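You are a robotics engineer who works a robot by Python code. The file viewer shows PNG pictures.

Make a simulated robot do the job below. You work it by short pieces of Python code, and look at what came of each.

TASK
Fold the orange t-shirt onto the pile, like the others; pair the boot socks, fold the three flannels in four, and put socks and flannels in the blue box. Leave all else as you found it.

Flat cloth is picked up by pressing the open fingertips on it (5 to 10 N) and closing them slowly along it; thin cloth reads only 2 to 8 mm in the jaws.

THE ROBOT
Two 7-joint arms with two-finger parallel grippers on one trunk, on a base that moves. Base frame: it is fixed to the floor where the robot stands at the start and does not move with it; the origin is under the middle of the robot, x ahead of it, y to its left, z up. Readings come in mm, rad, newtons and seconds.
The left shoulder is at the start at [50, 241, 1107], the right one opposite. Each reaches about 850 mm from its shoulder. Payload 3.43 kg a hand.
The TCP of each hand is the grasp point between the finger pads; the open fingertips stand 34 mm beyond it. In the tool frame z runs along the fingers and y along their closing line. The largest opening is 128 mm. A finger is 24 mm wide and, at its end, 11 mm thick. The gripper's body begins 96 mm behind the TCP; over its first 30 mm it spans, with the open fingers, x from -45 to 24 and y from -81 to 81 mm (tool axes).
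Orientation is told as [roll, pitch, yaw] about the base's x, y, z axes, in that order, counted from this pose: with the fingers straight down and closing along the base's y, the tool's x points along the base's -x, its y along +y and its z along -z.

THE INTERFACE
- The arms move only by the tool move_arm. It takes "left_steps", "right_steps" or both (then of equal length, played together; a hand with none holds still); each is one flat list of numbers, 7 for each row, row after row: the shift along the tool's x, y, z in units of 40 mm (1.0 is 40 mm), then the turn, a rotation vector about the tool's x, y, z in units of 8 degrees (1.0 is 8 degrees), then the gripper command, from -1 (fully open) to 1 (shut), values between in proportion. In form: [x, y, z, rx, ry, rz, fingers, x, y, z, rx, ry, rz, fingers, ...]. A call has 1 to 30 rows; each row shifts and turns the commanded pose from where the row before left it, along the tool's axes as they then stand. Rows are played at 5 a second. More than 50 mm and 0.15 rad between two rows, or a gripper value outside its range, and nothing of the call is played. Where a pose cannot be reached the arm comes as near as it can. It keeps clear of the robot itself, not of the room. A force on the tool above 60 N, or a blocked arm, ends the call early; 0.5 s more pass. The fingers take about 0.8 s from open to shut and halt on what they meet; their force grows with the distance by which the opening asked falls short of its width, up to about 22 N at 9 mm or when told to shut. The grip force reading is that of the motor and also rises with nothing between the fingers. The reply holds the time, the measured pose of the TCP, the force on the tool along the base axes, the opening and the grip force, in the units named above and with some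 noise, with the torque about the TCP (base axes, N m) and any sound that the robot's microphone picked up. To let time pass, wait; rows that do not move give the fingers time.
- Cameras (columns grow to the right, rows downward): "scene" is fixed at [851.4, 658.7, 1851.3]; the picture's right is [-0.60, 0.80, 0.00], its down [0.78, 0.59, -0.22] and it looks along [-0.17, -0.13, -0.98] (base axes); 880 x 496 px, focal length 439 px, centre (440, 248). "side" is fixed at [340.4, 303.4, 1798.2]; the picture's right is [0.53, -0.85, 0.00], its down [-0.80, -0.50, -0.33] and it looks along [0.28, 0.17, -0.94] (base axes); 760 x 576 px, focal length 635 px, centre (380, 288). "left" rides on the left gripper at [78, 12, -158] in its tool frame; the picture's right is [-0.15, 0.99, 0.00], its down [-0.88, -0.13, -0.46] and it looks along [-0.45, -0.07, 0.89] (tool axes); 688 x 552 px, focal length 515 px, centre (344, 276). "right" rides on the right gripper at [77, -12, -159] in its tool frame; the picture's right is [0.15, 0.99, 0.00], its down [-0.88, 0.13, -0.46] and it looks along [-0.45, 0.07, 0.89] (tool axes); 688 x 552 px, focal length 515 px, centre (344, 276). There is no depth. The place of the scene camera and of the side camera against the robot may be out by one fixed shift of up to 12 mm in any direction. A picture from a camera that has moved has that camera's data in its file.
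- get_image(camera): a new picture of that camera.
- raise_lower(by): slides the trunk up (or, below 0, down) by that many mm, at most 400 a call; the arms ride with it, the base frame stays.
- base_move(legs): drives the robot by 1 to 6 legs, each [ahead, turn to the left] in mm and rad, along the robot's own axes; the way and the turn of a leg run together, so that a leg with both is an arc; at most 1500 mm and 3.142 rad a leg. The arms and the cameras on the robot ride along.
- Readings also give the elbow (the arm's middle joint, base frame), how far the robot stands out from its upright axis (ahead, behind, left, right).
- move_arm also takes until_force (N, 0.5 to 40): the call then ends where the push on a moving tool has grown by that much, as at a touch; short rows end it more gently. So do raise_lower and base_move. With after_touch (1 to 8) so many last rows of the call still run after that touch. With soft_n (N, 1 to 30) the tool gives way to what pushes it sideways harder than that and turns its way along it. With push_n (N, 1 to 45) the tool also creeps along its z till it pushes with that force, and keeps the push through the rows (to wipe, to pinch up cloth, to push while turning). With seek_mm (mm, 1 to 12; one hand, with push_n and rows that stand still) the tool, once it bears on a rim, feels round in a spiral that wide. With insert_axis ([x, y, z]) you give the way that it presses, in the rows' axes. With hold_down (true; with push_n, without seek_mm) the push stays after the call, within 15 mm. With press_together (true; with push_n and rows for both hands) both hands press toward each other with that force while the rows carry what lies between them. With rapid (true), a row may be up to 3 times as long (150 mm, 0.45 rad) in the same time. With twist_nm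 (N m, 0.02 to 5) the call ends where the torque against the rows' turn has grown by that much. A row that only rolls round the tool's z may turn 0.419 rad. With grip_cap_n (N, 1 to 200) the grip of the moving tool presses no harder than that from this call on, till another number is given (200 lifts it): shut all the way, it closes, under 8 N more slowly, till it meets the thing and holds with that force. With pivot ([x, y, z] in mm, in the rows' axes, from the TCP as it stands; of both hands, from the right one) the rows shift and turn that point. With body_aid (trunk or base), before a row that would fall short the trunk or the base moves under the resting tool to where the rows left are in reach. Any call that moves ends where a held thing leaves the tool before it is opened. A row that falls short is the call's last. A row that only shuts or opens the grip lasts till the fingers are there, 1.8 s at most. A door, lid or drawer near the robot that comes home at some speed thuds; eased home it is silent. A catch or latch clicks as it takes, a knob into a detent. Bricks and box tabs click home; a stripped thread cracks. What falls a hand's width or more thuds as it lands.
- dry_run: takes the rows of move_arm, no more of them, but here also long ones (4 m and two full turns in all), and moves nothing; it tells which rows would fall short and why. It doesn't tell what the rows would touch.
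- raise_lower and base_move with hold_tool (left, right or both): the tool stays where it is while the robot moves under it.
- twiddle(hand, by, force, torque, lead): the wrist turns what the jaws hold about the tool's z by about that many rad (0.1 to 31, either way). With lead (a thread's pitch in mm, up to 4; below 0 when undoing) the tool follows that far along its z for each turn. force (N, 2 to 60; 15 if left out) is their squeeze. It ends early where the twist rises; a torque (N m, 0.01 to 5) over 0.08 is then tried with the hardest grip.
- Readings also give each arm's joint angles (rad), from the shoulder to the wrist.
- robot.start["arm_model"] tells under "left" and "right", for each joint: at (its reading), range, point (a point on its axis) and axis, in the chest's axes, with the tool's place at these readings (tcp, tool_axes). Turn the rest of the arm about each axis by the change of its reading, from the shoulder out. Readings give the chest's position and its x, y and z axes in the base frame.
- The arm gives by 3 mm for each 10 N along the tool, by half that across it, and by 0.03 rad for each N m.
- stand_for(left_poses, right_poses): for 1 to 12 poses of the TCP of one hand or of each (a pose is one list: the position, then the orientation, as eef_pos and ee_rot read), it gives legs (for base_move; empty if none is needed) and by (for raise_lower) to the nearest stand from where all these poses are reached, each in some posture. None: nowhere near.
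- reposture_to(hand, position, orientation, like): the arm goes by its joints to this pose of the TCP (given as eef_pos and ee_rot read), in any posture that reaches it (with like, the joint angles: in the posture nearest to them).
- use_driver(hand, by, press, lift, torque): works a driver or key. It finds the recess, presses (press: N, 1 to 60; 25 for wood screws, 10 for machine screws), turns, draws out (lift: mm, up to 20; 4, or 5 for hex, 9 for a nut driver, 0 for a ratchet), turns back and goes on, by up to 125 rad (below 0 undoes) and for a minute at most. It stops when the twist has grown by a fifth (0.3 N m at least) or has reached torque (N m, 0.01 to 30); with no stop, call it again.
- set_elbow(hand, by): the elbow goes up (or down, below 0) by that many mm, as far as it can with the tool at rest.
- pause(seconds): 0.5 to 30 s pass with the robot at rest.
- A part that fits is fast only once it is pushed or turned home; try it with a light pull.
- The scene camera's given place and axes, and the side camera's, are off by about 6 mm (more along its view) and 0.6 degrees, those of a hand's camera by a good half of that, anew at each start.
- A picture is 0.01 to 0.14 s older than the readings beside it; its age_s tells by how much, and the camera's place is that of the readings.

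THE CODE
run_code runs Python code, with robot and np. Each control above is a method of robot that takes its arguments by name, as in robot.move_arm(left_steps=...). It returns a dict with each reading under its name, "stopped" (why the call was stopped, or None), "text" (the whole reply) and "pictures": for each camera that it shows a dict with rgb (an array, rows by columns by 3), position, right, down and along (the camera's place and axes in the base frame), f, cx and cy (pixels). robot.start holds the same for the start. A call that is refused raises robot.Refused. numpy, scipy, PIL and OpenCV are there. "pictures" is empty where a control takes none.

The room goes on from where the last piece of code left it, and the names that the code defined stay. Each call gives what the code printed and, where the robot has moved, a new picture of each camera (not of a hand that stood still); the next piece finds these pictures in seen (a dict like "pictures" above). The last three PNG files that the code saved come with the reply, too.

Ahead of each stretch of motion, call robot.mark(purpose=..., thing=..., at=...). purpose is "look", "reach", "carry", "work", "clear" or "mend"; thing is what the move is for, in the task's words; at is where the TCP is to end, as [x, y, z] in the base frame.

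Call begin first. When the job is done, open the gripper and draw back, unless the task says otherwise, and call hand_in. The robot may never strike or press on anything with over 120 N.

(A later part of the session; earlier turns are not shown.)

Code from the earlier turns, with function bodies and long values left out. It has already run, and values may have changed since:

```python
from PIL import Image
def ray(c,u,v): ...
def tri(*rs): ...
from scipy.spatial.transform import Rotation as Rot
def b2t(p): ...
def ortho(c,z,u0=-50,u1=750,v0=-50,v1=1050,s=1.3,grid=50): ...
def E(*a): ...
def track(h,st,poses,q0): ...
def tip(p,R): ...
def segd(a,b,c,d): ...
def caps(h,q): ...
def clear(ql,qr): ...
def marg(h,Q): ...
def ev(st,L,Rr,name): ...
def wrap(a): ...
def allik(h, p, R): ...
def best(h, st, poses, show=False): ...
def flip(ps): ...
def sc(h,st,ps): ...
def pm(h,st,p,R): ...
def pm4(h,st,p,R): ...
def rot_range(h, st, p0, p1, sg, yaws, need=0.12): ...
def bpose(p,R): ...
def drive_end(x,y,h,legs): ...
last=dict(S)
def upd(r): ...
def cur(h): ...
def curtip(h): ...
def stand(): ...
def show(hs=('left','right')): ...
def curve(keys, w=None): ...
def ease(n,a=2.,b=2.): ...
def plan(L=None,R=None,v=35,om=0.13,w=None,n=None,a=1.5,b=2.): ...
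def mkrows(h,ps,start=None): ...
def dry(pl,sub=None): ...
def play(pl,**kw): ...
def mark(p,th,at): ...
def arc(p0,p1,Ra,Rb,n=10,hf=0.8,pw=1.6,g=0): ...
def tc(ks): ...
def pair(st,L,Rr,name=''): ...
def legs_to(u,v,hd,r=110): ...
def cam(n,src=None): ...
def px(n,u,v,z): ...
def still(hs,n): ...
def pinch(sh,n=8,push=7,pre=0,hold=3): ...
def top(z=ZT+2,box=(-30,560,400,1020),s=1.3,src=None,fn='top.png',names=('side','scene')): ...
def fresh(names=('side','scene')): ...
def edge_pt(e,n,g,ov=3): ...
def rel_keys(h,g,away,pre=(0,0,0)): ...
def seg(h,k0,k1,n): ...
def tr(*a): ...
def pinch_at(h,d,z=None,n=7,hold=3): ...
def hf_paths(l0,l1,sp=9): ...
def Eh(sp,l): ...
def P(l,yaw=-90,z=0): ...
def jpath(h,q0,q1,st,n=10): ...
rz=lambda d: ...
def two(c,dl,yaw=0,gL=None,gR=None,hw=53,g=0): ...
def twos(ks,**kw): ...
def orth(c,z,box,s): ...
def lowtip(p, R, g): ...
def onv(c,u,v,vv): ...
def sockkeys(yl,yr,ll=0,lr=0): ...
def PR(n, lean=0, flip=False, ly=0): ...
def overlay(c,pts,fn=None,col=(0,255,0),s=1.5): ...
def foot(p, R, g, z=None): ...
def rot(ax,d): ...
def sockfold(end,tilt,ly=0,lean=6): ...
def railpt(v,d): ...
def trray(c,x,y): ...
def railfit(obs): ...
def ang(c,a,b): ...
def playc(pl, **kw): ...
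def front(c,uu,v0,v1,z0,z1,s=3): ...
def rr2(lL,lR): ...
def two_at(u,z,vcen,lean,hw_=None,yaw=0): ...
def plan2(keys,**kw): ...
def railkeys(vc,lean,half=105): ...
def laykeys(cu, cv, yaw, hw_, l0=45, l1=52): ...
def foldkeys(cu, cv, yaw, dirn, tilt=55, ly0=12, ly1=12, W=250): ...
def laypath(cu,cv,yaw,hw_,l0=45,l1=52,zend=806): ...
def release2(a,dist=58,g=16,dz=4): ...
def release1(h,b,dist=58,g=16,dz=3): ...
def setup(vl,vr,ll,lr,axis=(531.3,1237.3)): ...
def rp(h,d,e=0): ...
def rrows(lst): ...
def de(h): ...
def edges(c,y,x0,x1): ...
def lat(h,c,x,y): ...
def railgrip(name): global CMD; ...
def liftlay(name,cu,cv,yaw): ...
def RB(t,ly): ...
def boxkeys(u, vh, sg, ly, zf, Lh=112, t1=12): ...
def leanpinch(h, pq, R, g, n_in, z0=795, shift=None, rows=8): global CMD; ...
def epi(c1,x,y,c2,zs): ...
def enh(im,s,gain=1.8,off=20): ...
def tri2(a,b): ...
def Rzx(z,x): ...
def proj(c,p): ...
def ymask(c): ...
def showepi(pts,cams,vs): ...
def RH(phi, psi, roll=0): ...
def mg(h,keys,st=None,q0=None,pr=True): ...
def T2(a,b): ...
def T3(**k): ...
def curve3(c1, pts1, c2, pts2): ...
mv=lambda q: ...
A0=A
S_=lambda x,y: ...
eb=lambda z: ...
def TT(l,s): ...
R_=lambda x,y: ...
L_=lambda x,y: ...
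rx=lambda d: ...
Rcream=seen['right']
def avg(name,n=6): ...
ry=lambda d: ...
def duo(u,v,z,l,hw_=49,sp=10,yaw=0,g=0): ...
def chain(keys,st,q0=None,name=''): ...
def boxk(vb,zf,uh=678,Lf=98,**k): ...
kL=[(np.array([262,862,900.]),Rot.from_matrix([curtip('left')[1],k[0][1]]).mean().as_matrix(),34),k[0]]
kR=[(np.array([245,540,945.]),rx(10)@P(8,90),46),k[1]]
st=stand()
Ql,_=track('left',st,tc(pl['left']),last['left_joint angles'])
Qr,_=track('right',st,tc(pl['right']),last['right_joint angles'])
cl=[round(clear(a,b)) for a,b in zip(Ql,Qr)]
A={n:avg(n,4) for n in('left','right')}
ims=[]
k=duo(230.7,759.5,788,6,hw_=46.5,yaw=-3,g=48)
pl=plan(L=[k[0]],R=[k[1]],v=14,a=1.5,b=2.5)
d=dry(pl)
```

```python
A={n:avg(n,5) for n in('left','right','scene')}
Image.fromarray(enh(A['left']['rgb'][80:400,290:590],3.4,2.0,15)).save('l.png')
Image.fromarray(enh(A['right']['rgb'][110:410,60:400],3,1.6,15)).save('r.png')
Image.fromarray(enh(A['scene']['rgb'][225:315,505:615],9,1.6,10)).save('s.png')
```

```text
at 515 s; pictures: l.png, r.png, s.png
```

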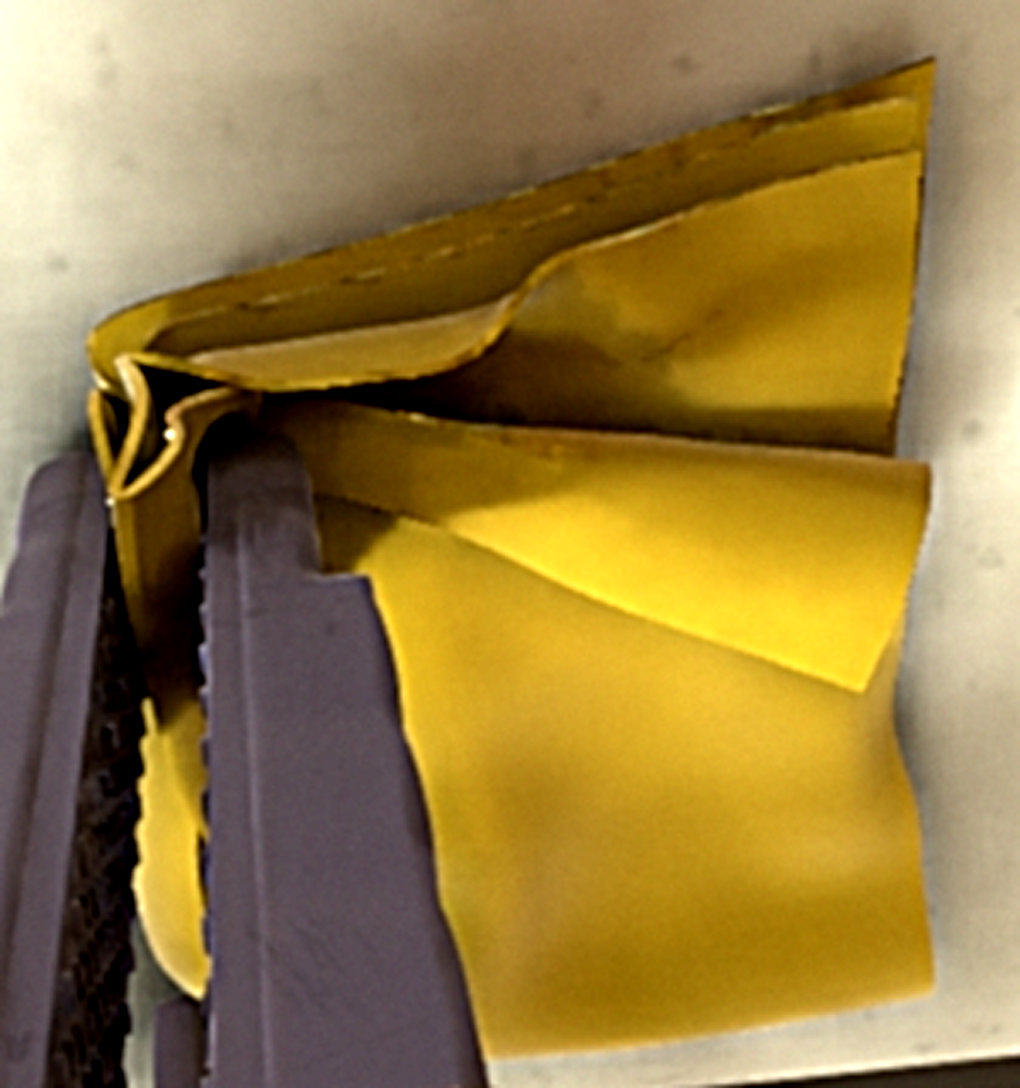

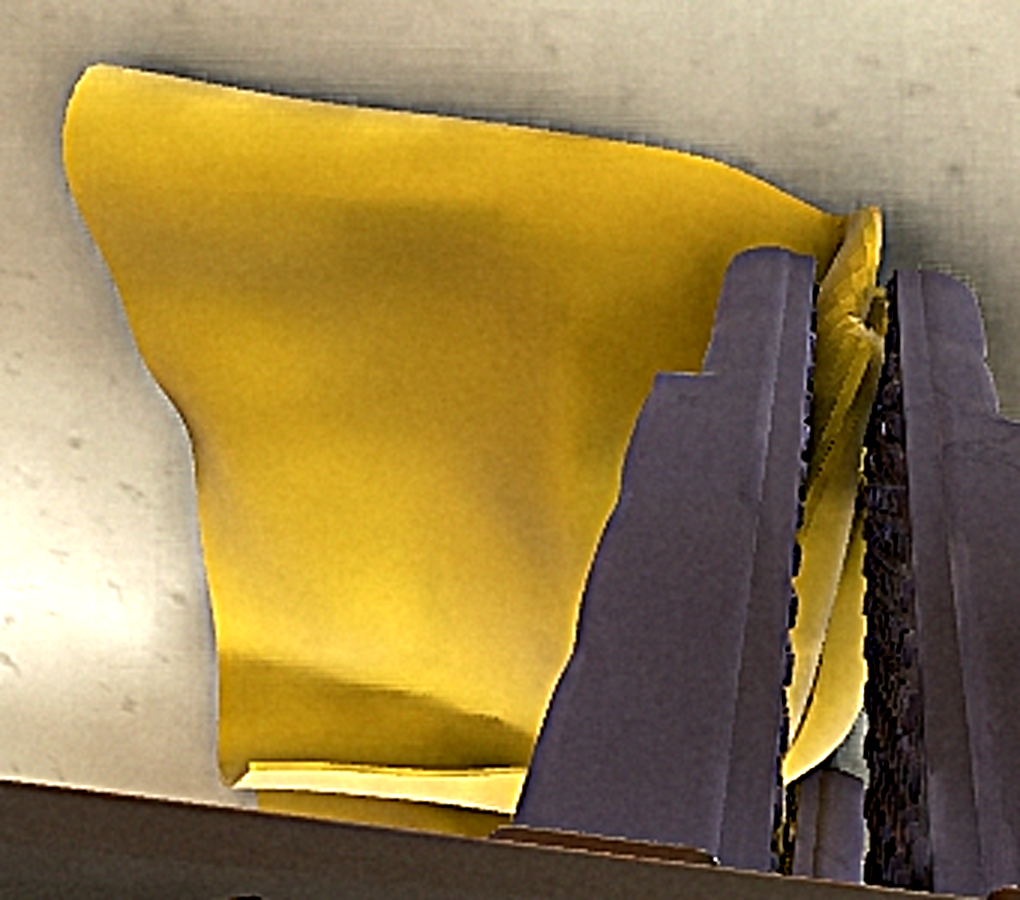

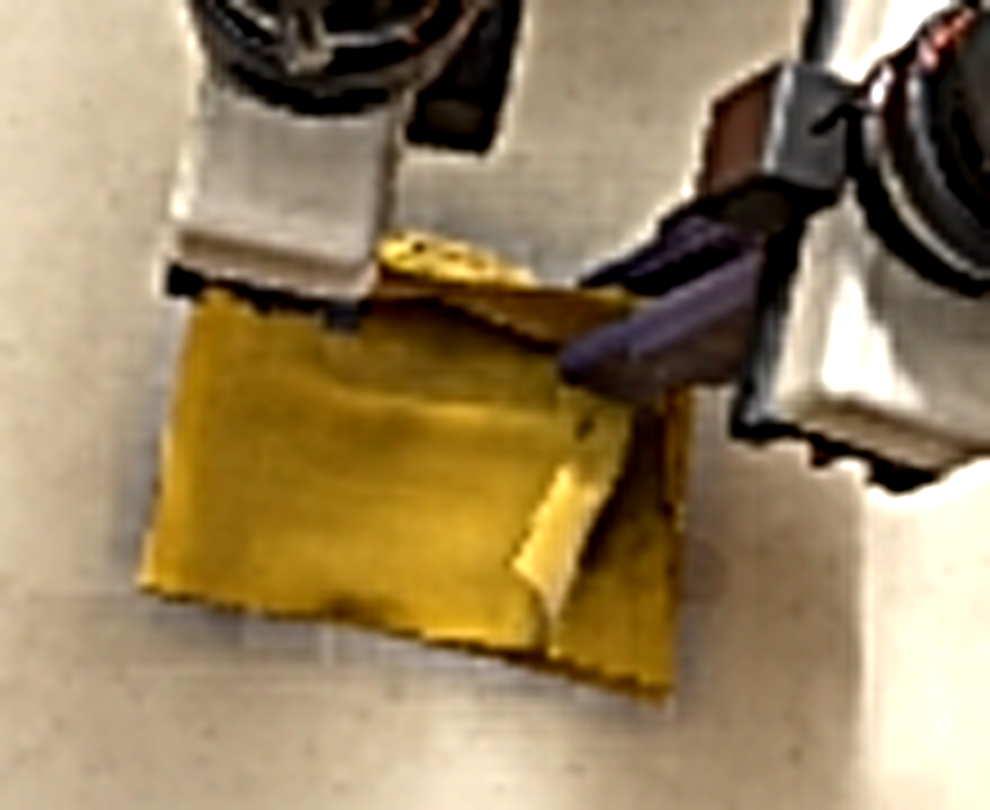

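```python
H0={h:curtip(h) for h in('left','right')};c0=(H0['left'][0]+H0['right'][0])/2;L0,Y0=6,-3
def rig(u,v,z,l,yaw=0,g=0):
    M=rz(yaw)@ry(-l)@ry(L0)@rz(-Y0)
    return [(np.array([u,v,z],float)+M@(H0[h][0]-c0),M@H0[h][1],g) for h in('left','right')]
pl=plan2([rig(c0[0]+3,c0[1],800,8,-3),rig(c0[0]+24,c0[1]-2,848,17,-2)],v=14,a=2,b=2)
play(pl);show()
```

```text
["left joints allow a turn about the tool's z of: [2.443, -3.665]", "right joints allow a turn about the tool's z of: [3.491, -2.967]"]
miss {'left': [0.6, 1.6, -2.9], 'right': [0.6, -0.3, -4.1]}
t 517.1 stopped None stand [-196.11  646.77   -1.91 1116.6 ]
  left tip [277.15 803.31 845.33] z [ 0.28 -0.18 -0.94] x [ 0.09  0.98 -0.16] F [ 1.81 -0.37  0.4 ] gap 8.7 gf 5.8 q [ 1.18  0.91 -1.17  2.1   1.22 -1.48 -0.48]
  right tip [274.18 711.93 843.65] z [ 0.29  0.16 -0.94] x [ 0.02 -0.99 -0.16] F [-0.05  2.33 -0.6 ] gap 8.3 gf 19.2 q [ 1.58  0.14 -1.64  1.69  1.28 -1.32 -0.  ]
at 517 s; pictures: scene, right, left, side
```

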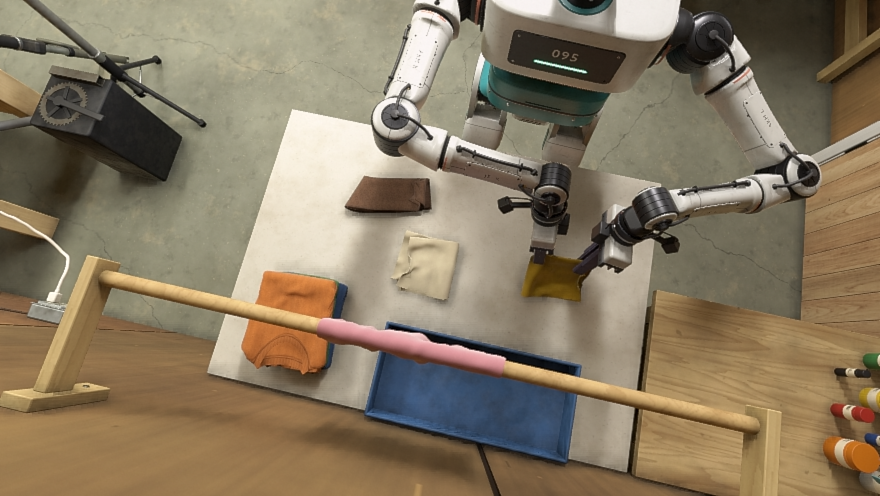

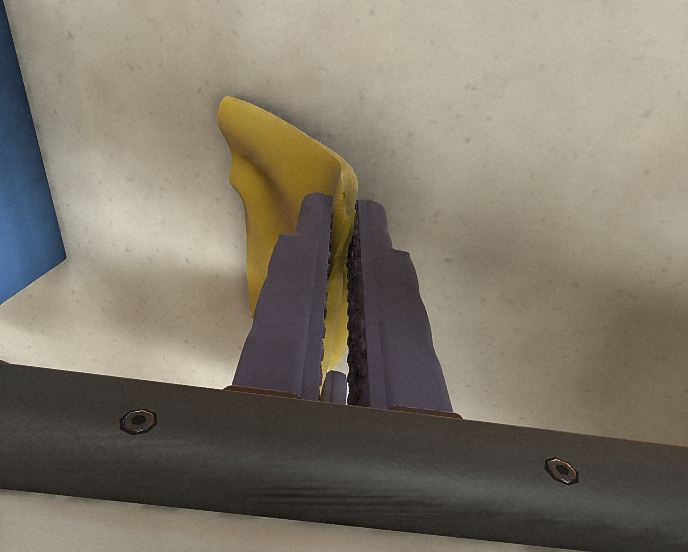

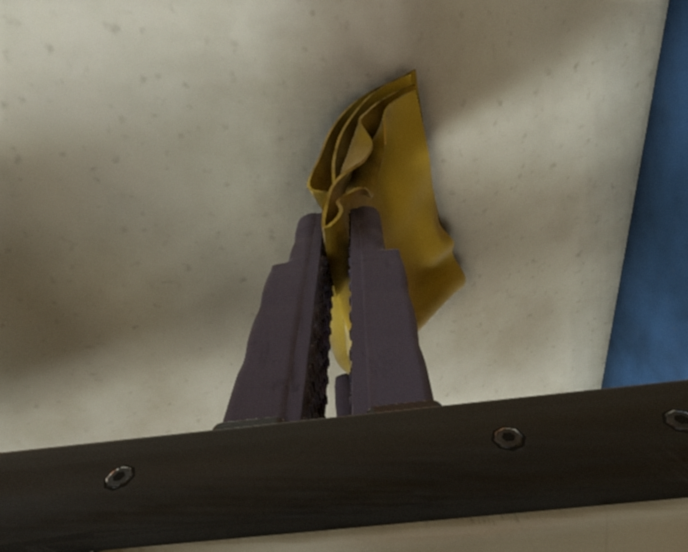

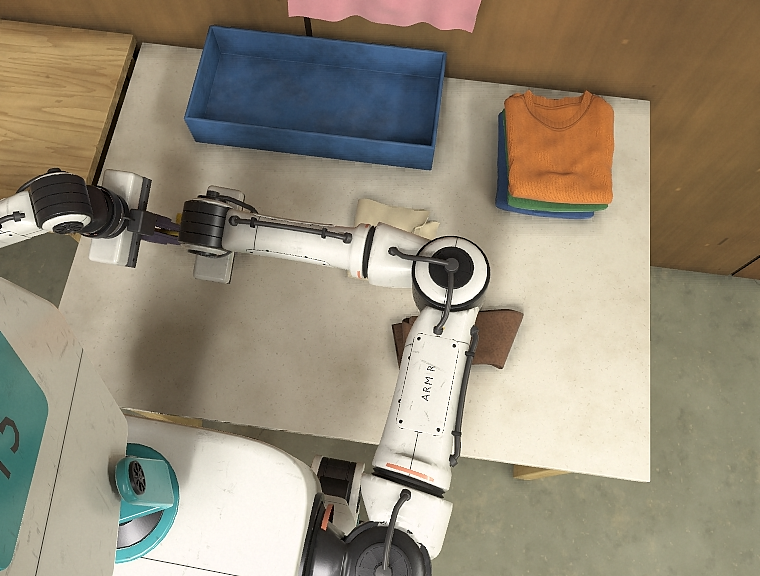

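```python
def gpts(p,R,g):
    pts=[]
    for z,t in((0,11),(-25,13),(-30,18),(-70,23),(-125,26)):
        for sy in(1,-1):
            for x in(-12,12): pts.append((x,sy*(g/2+t),z))
    for z,yy in((-130,81),(-160,81),(-200,70)):
        for y in np.linspace(-yy,yy,7):
            for x in(-45,-10,24): pts.append((x,y,z))
    for x in(60,110):
        for y in(-35,35):
            for z in(-170,-220): pts.append((x,y,z))
    for a in np.linspace(0,6.28,9): pts.append((50*np.cos(a),50*np.sin(a),-290))
    pts=np.array(pts,float)
    dens=[pts]+[np.array([(x,sy*(g/2+np.interp(-z,[0,25,30,70,125],[11,13,18,23,26])),z) for z in np.arange(0,-126,-5.) for sy in(1,-1) for x in(-12,12)])]
    return p+np.vstack(dens)@R.T
def bdist(P_,lo,hi): return np.linalg.norm(np.maximum(0,np.maximum(np.array(lo)-P_,P_-np.array(hi))),axis=1).min()
OB={'front':((493,398,770),(501,838,858)),'back':((694,398,770),(702,838,858)),'boxR':((493,398,770),(702,406,858)),'boxL':((493,830,770),(702,838,858)),'pink':((492,355,1105),(565,622,1250)),'rail':((519,0,1225),(543,1100,1250))}
def obs(pl):
    for h,ps in pl.items():
        print(h,{n:min((round(bdist(gpts(p,R,max(g,9)),*b)),i) for i,(p,R,g) in enumerate(ps)) for n,b in OB.items()})
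vb=632
K1=[rig(335,742,905,26,-1),rig(410,690,958,38),rig(482,645,972,48)]
K2=[rig(562,vb,930,56),rig(646,vb,900,57),rig(628,vb,855,51),rig(590,vb,822,42)]
allp=plan2(K1+K2,v=22);obs(allp);d=dry(allp)
if 'every row' in d['text']:
    pl=plan2(K1,v=22,a=2,b=3);play(pl);show()
```

```text
left {'front': (14, 33), 'back': (53, 28), 'boxR': (251, 29), 'boxL': (60, 31), 'pink': (40, 20), 'rail': (127, 17)}
right {'front': (13, 33), 'back': (52, 28), 'boxR': (70, 31), 'boxL': (196, 6), 'pink': (20, 19), 'rail': (128, 17)}
dry 34 rows: every row is in reach
["left joints allow a turn about the tool's z of: [3.142, -4.189]", "right joints allow a turn about the tool's z of: [4.189, -3.142]"]
miss {'left': [0.3, 0.2, -0.6], 'right': [-0.9, -1.0, -0.3]}
t 521.3 stopped None stand [-196.11  646.77   -1.91 1116.6 ]
  left tip [482.15 689.98 971.57] z [ 0.73 -0.17 -0.66] x [ 0.13  0.99 -0.11] F [ 3.17 -0.76 -0.1 ] gap 4.8 gf 13.9 q [ 1.4   0.45 -1.24  1.63  0.75 -1.32 -0.48]
  right tip [481.28 599.26 971.45] z [ 0.73  0.18 -0.66] x [ 0.13 -0.98 -0.12] F [ 1.    2.73 -0.3 ] gap 8.1 gf 18.5 q [ 1.71  0.41 -1.65  1.57  0.97 -1.05 -0.33]
at 521 s; pictures: scene, right, left, side
```

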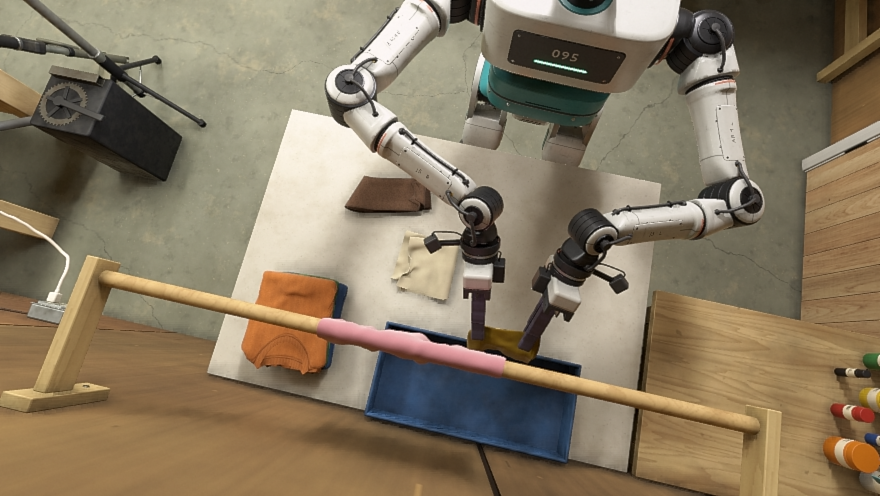

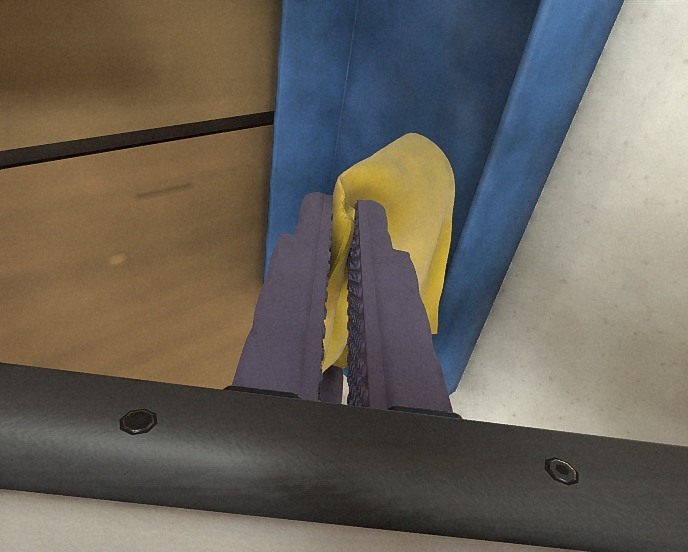

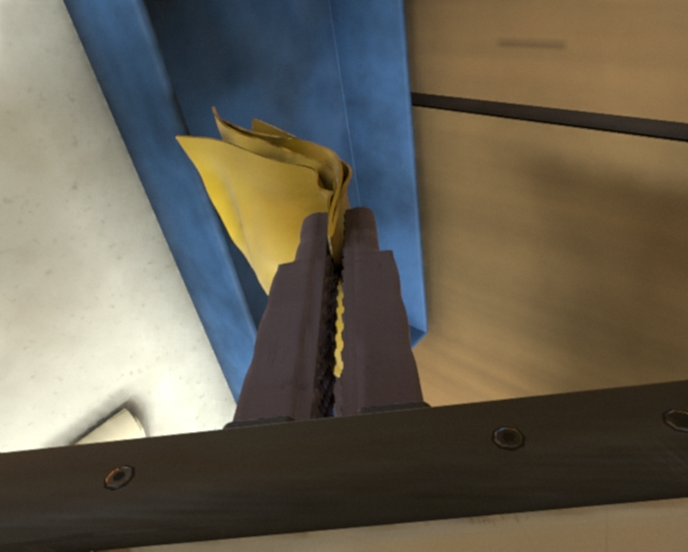

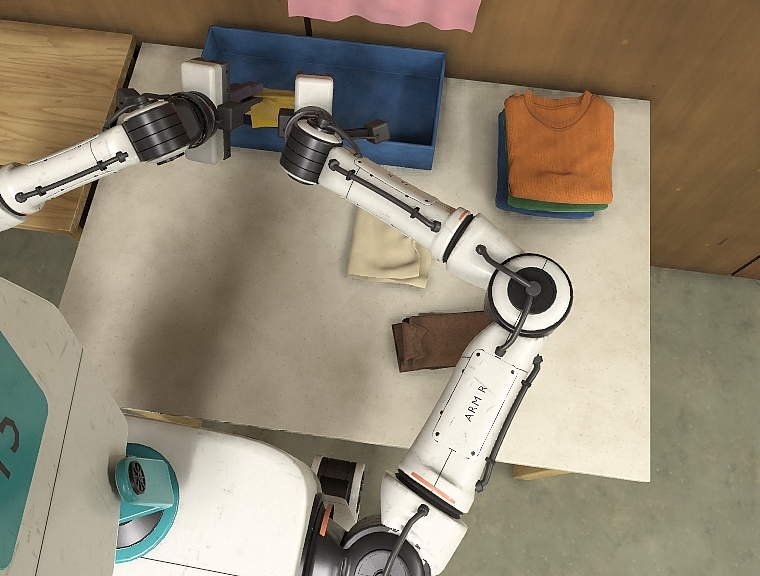

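```python
A={n:avg(n,6) for n in('left','right','scene','side')}
Image.fromarray(enh(A['left']['rgb'][90:310,160:390],5,1.7,15)).save('l.png')
Image.fromarray(enh(A['right']['rgb'][120:410,290:480],4,1.6,15)).save('r.png')
Image.fromarray(np.hstack([enh(A['side']['rgb'][65:145,215:325],8,1.5,10),enh(A['scene']['rgb'][305:385,450:560],8,1.6,10)])).save('s.png')
```

```text
at 521 s; pictures: l.png, r.png, s.png
```

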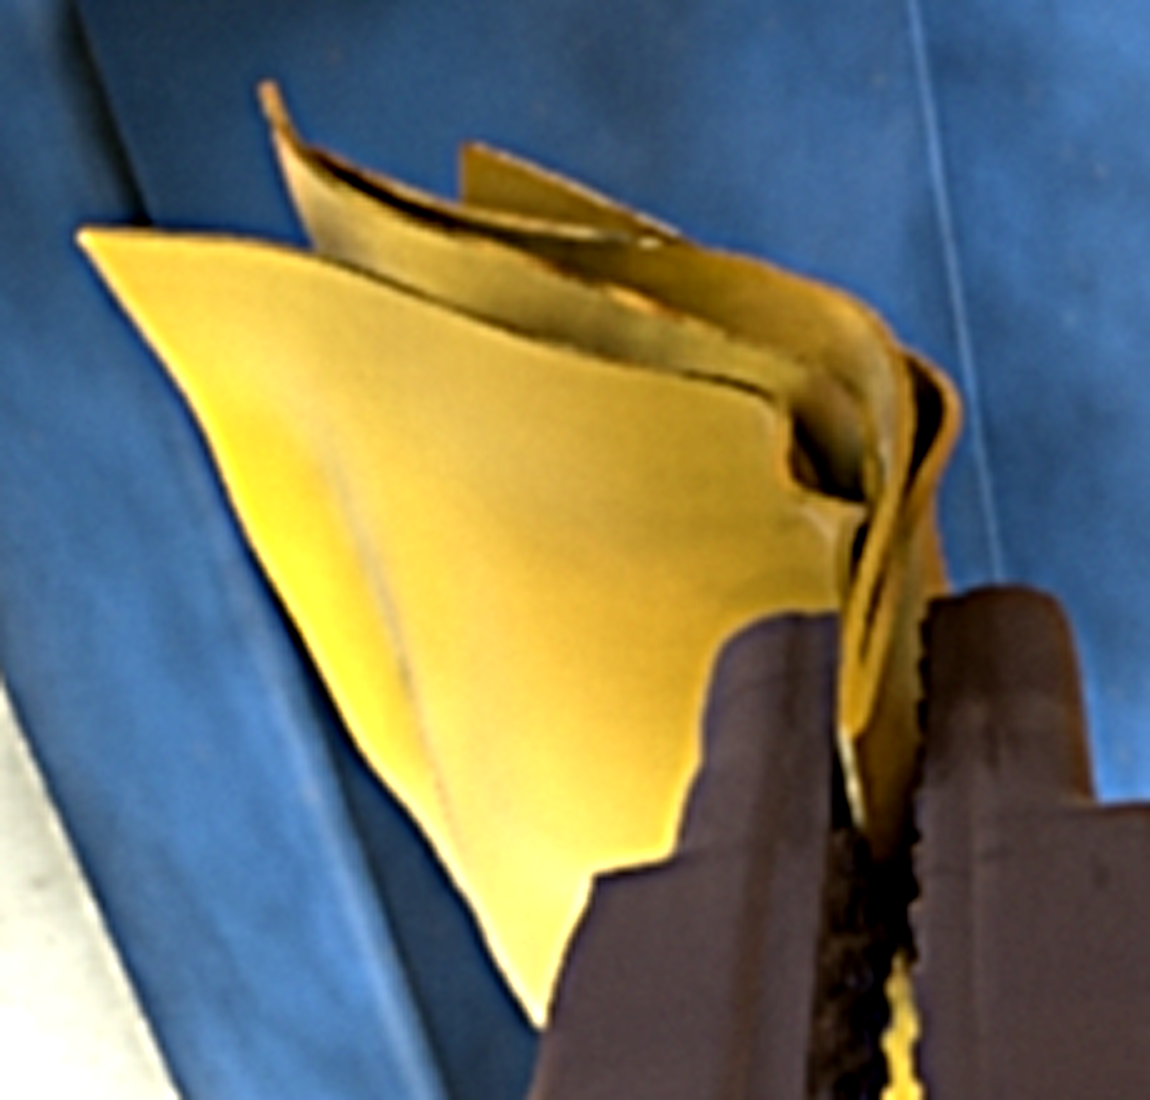

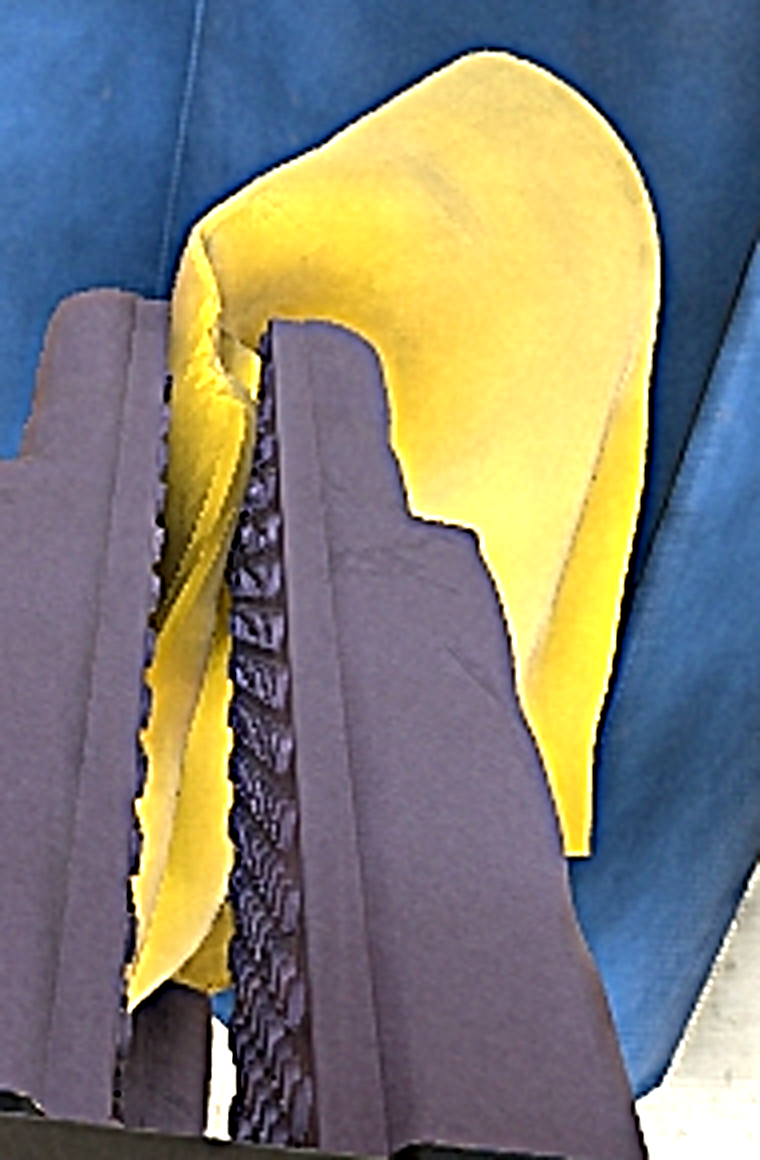

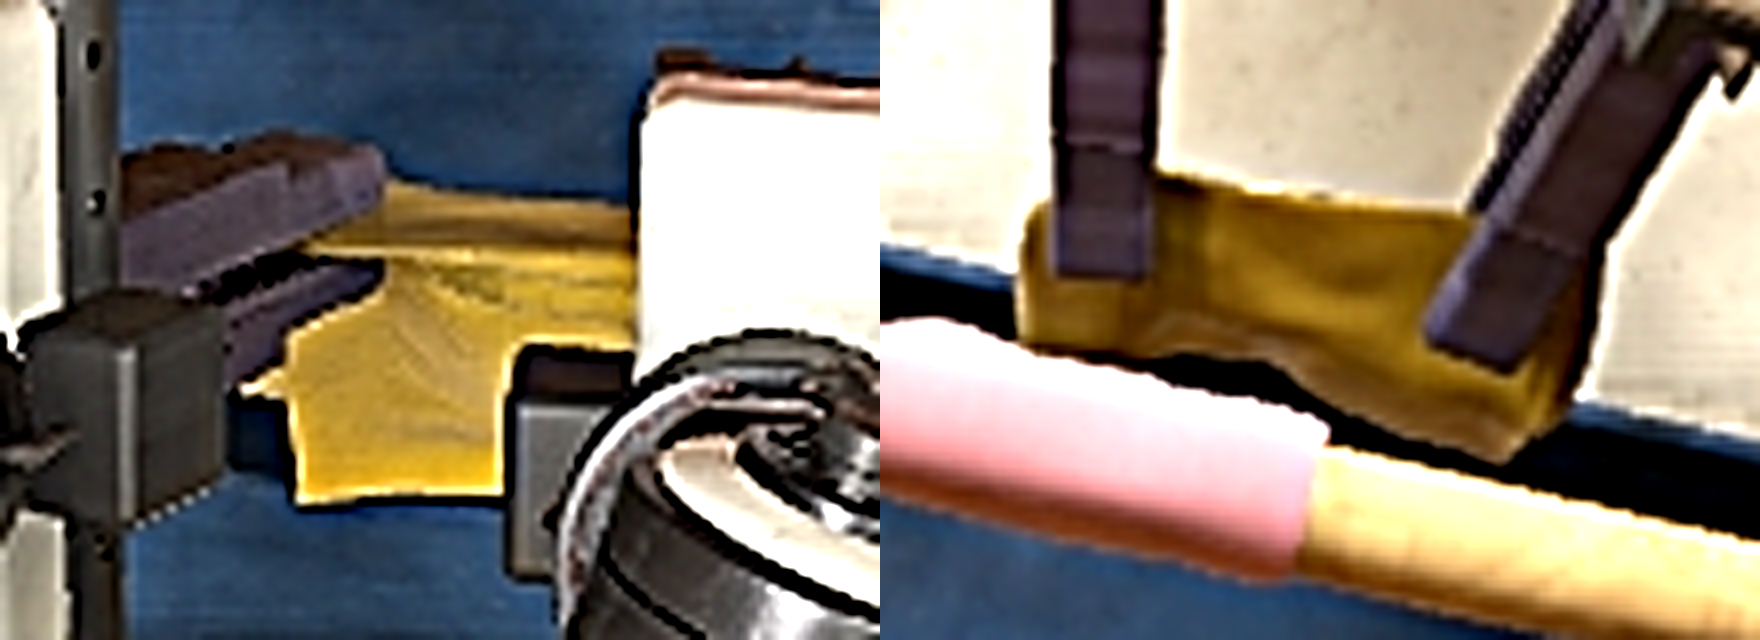

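```python
for nm,k in(('bottom corner',dict(left=(176,136.6),right=(437.5,334))),('2nd/3rd',dict(left=(213,106.5),side=(215+240/8-4,65+392/8+2.5)))):
    print(nm,end=' ');T3(**k)
for q in((176,136.6),(213,106.5),(253,119)): print([onv(A['left'],*q,vv).round() for vv in(705,715)])
for q in((412,133),(454,185),(338,180)): print('r',[onv(A['right'],*q,vv).round() for vv in(575,585)])
print('rim',[px('right',*q,857).round() for q in((541,0),(450,285),(282,0),(264,280))],[px('left',*q,857).round() for q in((144,0),(180,130),(404,0),(426,330))])
print('floor/back',[px('right',*q,785).round() for q in((358,0),(336,170))],[px('left',*q,785).round() for q in((330,0),(358,200))])
```

```text
bottom corner [482.4 714.5 865.9] [0.6, 0.6]
2nd/3rd [493.3 727.9 887.7] [0.2, 0.2]
[array([496., 705., 839.]), array([481., 715., 867.])]
[array([537., 705., 820.]), array([518., 715., 849.])]
[array([531., 705., 865.]), array([512., 715., 890.])]
r [array([501., 575., 918.]), array([518., 585., 897.])]
r [array([458., 575., 940.]), array([470., 585., 921.])]
r [array([481., 575., 979.]), array([495., 585., 966.])]
rim [array([495., 519., 857.]), array([491., 682., 857.]), array([691., 562., 857.]), array([691., 818., 857.])] [array([495., 773., 857.]), array([490., 714., 857.]), array([690., 730., 857.]), array([687., 413., 857.])]
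floor/back [array([690., 562., 785.]), array([686., 708., 785.])] [array([691., 731., 785.]), array([688., 553., 785.])]
at 521 s; pictures: none, as the robot has not moved
```

```python
OB['front']=((491,398,770),(499,838,858));OB['back']=((689,398,770),(700,838,858))
vb=630
K2=[rig(520,640,966,52),rig(580,vb+2,930,57),rig(664,vb,906,60),rig(650,vb,886,57),rig(612,vb,853,47),rig(572,vb,825,35)]
pl=plan2(K2,v=15,om=.08,w=[40,68,88,42,55,58],a=2,b=2);obs(pl);d=dry(pl)
print([(ps[0][[0,2]].round()) for ps in pl['right']])
```

```text
left {'front': (14, 32), 'back': (44, 18), 'boxR': (250, 20), 'boxL': (75, 26), 'pink': (37, 7), 'rail': (121, 4)}
right {'front': (13, 32), 'back': (43, 19), 'boxR': (82, 26), 'boxL': (226, 21), 'pink': (10, 5), 'rail': (122, 4)}
dry 33 rows: every row is in reach
[array([484., 971.]), array([493., 971.]), array([504., 969.]), array([515., 967.]), array([525., 964.]), array([535., 960.]), array([545., 953.]), array([555., 946.]), array([565., 939.]), array([575., 932.]), array([585., 928.]), array([598., 925.]), array([612., 922.]), array([626., 919.]), array([640., 916.]), array([651., 914.]), array([660., 911.]), array([664., 907.]), array([663., 903.]), array([660., 898.]), array([655., 892.]), array([650., 886.]), array([644., 880.]), array([637., 873.]), array([628., 865.]), array([619., 858.]), array([611., 852.]), array([603., 846.]), array([596., 840.]), array([588., 835.]), array([580., 830.]), array([574., 826.]), array([572., 825.])]
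at 521 s; pictures: scene, side
```

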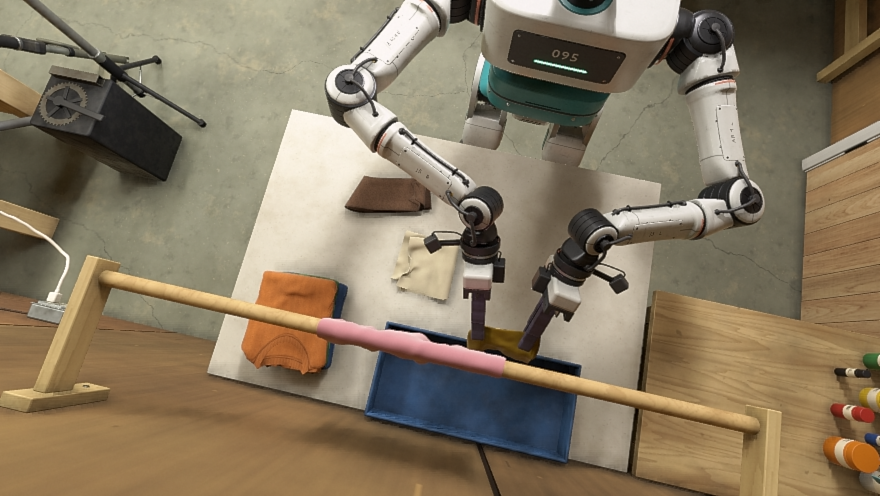

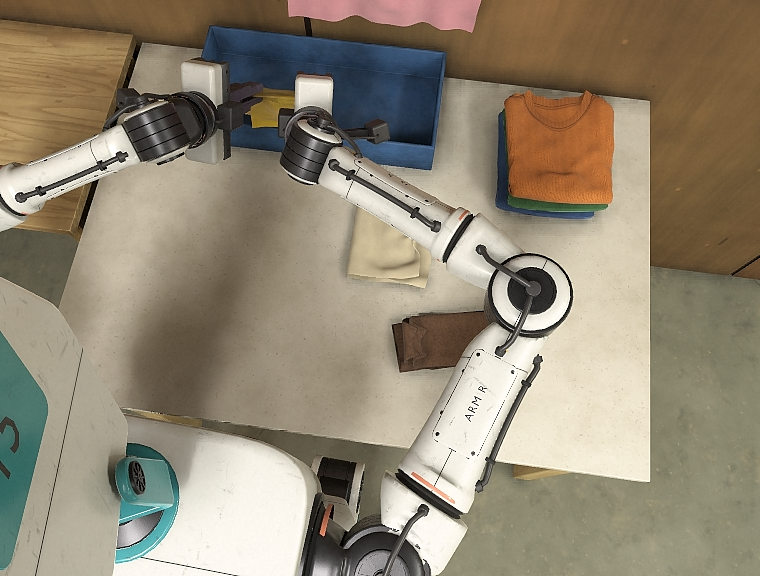

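```python
K2=[rig(510,641,963,52),rig(565,vb+2,927,57),rig(664,vb,905,60),rig(650,vb,886,57),rig(612,vb,853,47),rig(572,vb,825,35)]
pl=plan2(K2,v=17,om=.08,w=[30,66,100,42,58,62],a=2,b=2);obs(pl);d=dry(pl)
if 'every row' in d['text']: play(pl);show()
```

```text
left {'front': (14, 29), 'back': (44, 16), 'boxR': (250, 18), 'boxL': (76, 23), 'pink': (43, 5), 'rail': (130, 1)}
right {'front': (13, 29), 'back': (43, 16), 'boxR': (82, 23), 'boxL': (226, 19), 'pink': (21, 4), 'rail': (131, 1)}
dry 30 rows: every row is in reach
["left joints allow a turn about the tool's z of: [2.094, -4.189]", "right joints allow a turn about the tool's z of: [4.014, -1.92]"]
miss {'left': [0.8, -0.2, 0.4], 'right': [0.7, -0.7, 0.2]}
t 527.8 stopped None stand [-196.11  646.77   -1.91 1115.1 ]
  left tip [572.64 674.6  825.68] z [ 0.57 -0.17 -0.81] x [ 0.11  0.98 -0.14] F [ 2.14 -0.85  0.1 ] gap 4.6 gf 14.3 q [ 1.33  0.09 -1.25  0.74  0.95 -0.99 -0.92]
  right tip [572.81 584.59 824.96] z [ 0.57  0.17 -0.8 ] x [ 0.1  -0.98 -0.14] F [ 2.44  2.52 -0.3 ] gap 8.1 gf 18.8 q [ 1.46  0.07 -1.62  0.67  1.33 -0.84 -0.97]
at 528 s; pictures: scene, right, left, side
```

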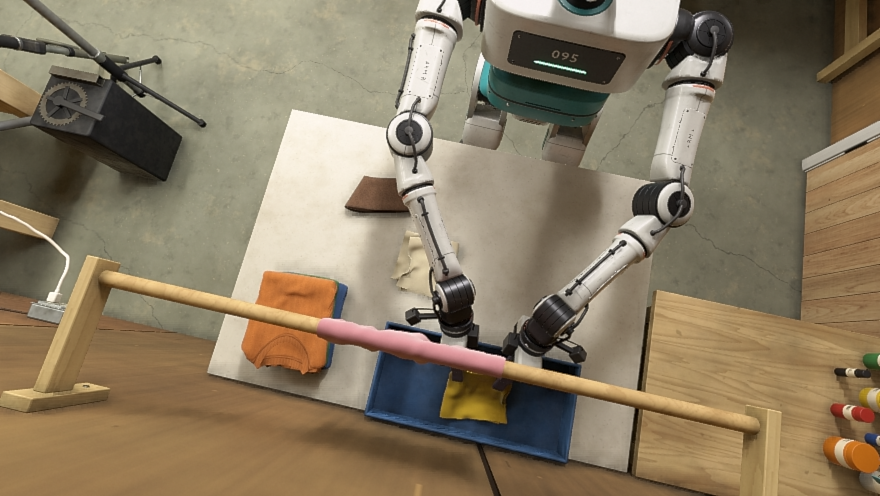

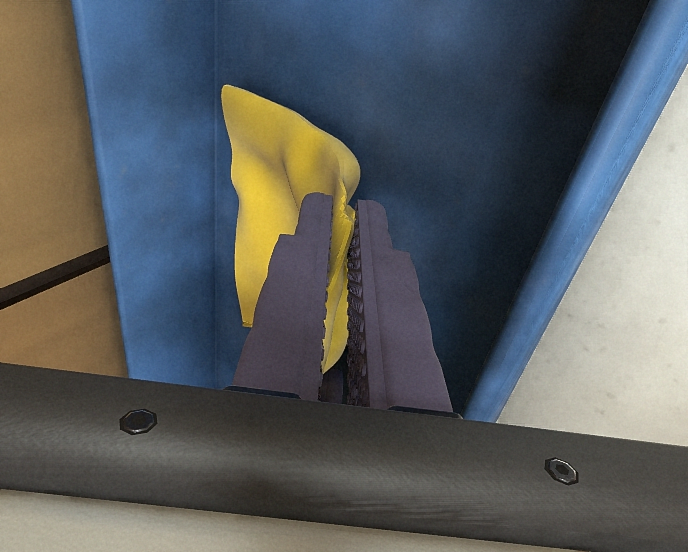

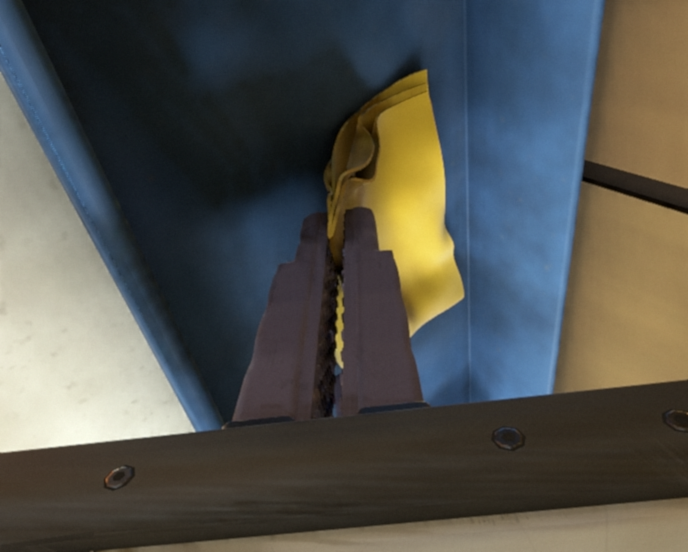

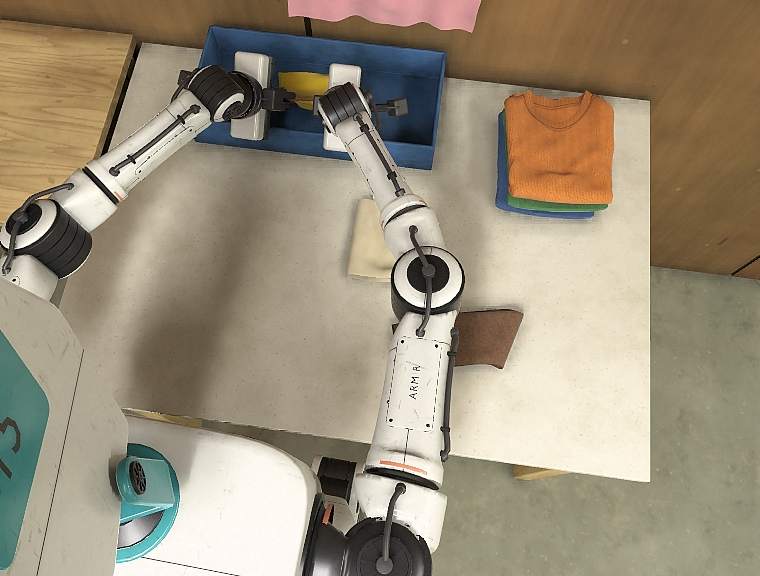

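```python
def boxrel(g=22,dist=88):
    pl={};zz=(curtip('left')[1][:,2]+curtip('right')[1][:,2]);zz/=np.linalg.norm(zz)
    for h in('left','right'):
        p,R=curtip(h)
        pl[h]=[(p,R,g),(p,R,g)]+[(p-zz*d,R,g) for d in(3,9,18,29,42,57,73,dist-4,dist)]
    return pl
pl=boxrel();obs(pl)
mark('clear','yellow flannel',tip(*pl['left'][-1][:2])[0]);play(pl);show()
```

```text
left {'front': (8, 0), 'back': (97, 0), 'boxR': (256, 0), 'boxL': (79, 0), 'pink': (43, 10), 'rail': (133, 10)}
right {'front': (7, 0), 'back': (97, 0), 'boxR': (86, 0), 'boxL': (233, 0), 'pink': (25, 9), 'rail': (134, 10)}
["left joints allow a turn about the tool's z of: [2.443, -4.363]", "right joints allow a turn about the tool's z of: [3.84, -2.269]"]
miss {'left': [0.2, -0.0, 0.2], 'right': [-0.3, 0.2, 0.1]}
t 531.0 stopped None stand [-196.11  646.77   -1.91 1112.7 ]
  left tip [522.21 674.56 897.88] z [ 0.57 -0.17 -0.81] x [ 0.11  0.98 -0.14] F [ 3.17 -0.76  0.7 ] gap 21.6 gf 0.1 q [ 1.38  0.26 -1.23  1.17  0.93 -1.24 -0.72]
  right tip [521.82 584.76 897.06] z [ 0.57  0.17 -0.8 ] x [ 0.1  -0.98 -0.14] F [ 4.3   1.03 -1.3 ] gap 22.1 gf 0.1 q [ 1.62  0.27 -1.66  1.14  1.28 -0.99 -0.68]
at 531 s; pictures: scene, right, left, side
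```

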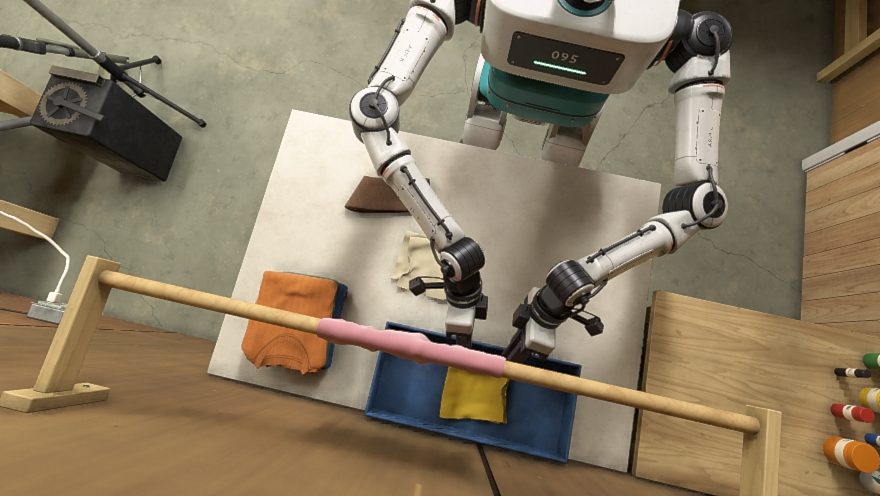

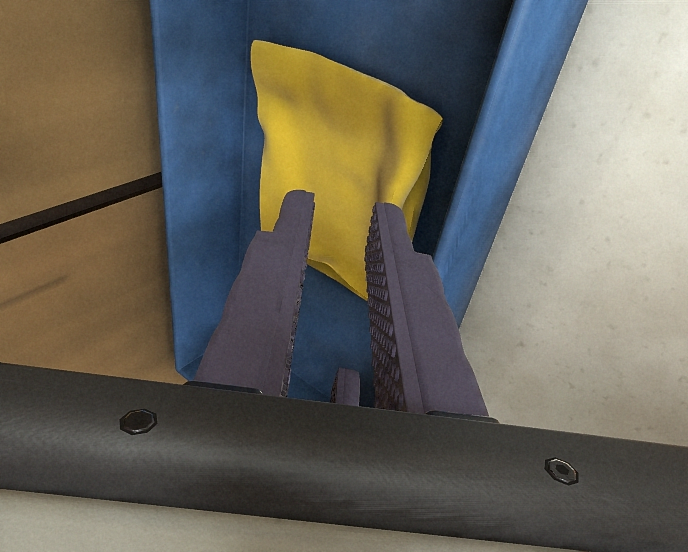

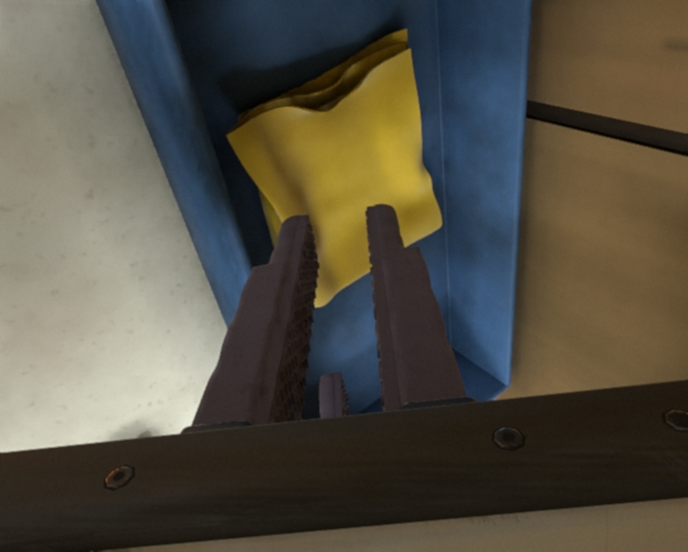

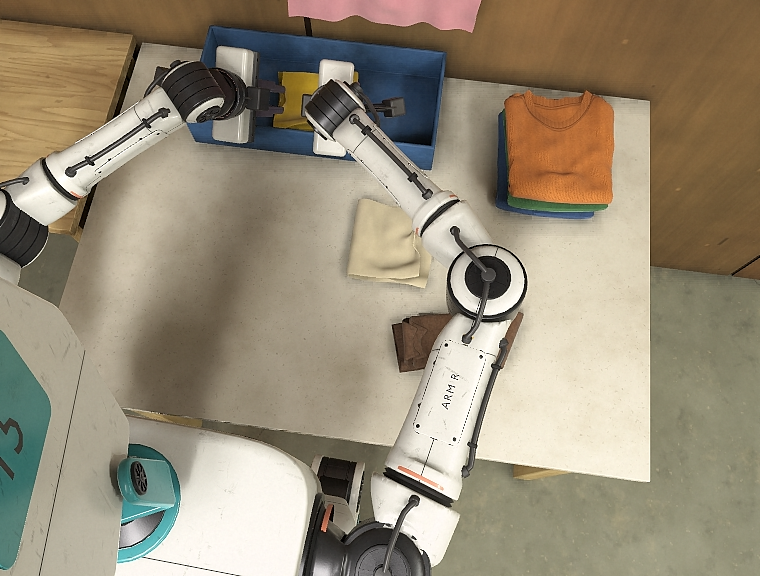

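```python
A={n:avg(n,4) for n in('left','right')}
for nm,l,r in(('near-right',(320,306),(442,118)),('far-right',(442,226),(252,41))): print(nm,end=' ');T3(left=l,right=r)
print([px('left',*q,z).round() for q,z in(((407,29),786),((227,134),800))])
ims=[ortho(cam('side',A0),790,230,450,340,560,s=3.6),ortho(cam('scene',A0),790,230,450,340,560,s=3.6)]
Image.fromarray(np.hstack(ims)).save('c.png')
Image.fromarray(ortho(Rcream,788,230,450,340,560,s=4)).save('c2.png')
```

```text
near-right [541.2 563.1 803.7] [7.6, 7.6]
far-right [673.  561.1 797.2] [0.5, 0.5]
[array([661., 707., 786.]), array([523., 693., 800.])]
Traceback (most recent call last):
  File "code214", line 5, in <module>
    Image.fromarray(np.hstack(ims)).save('c.png')
    ~~~~~~~~~~~~~~~^^^^^^^^^^^^^^^^
TypeError: Cannot handle this data type: (1, 1, 3), <f8
at 531 s; pictures: none, as the robot has not moved
```

```python
def u8(c): d=dict(c);d['rgb']=np.clip(np.array(c['rgb'],float)+.5,0,255).astype(np.uint8);return d
ims=[ortho(u8(cam('side',A0)),790,230,450,340,560,s=3.6),ortho(u8(cam('scene',A0)),790,230,450,340,560,s=3.6)]
Image.fromarray(np.hstack(ims)).save('c.png')
Image.fromarray(ortho(Rcream,788,230,450,340,560,s=4)).save('c2.png')
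```

```text
at 531 s; pictures: c.png, c2.png
```

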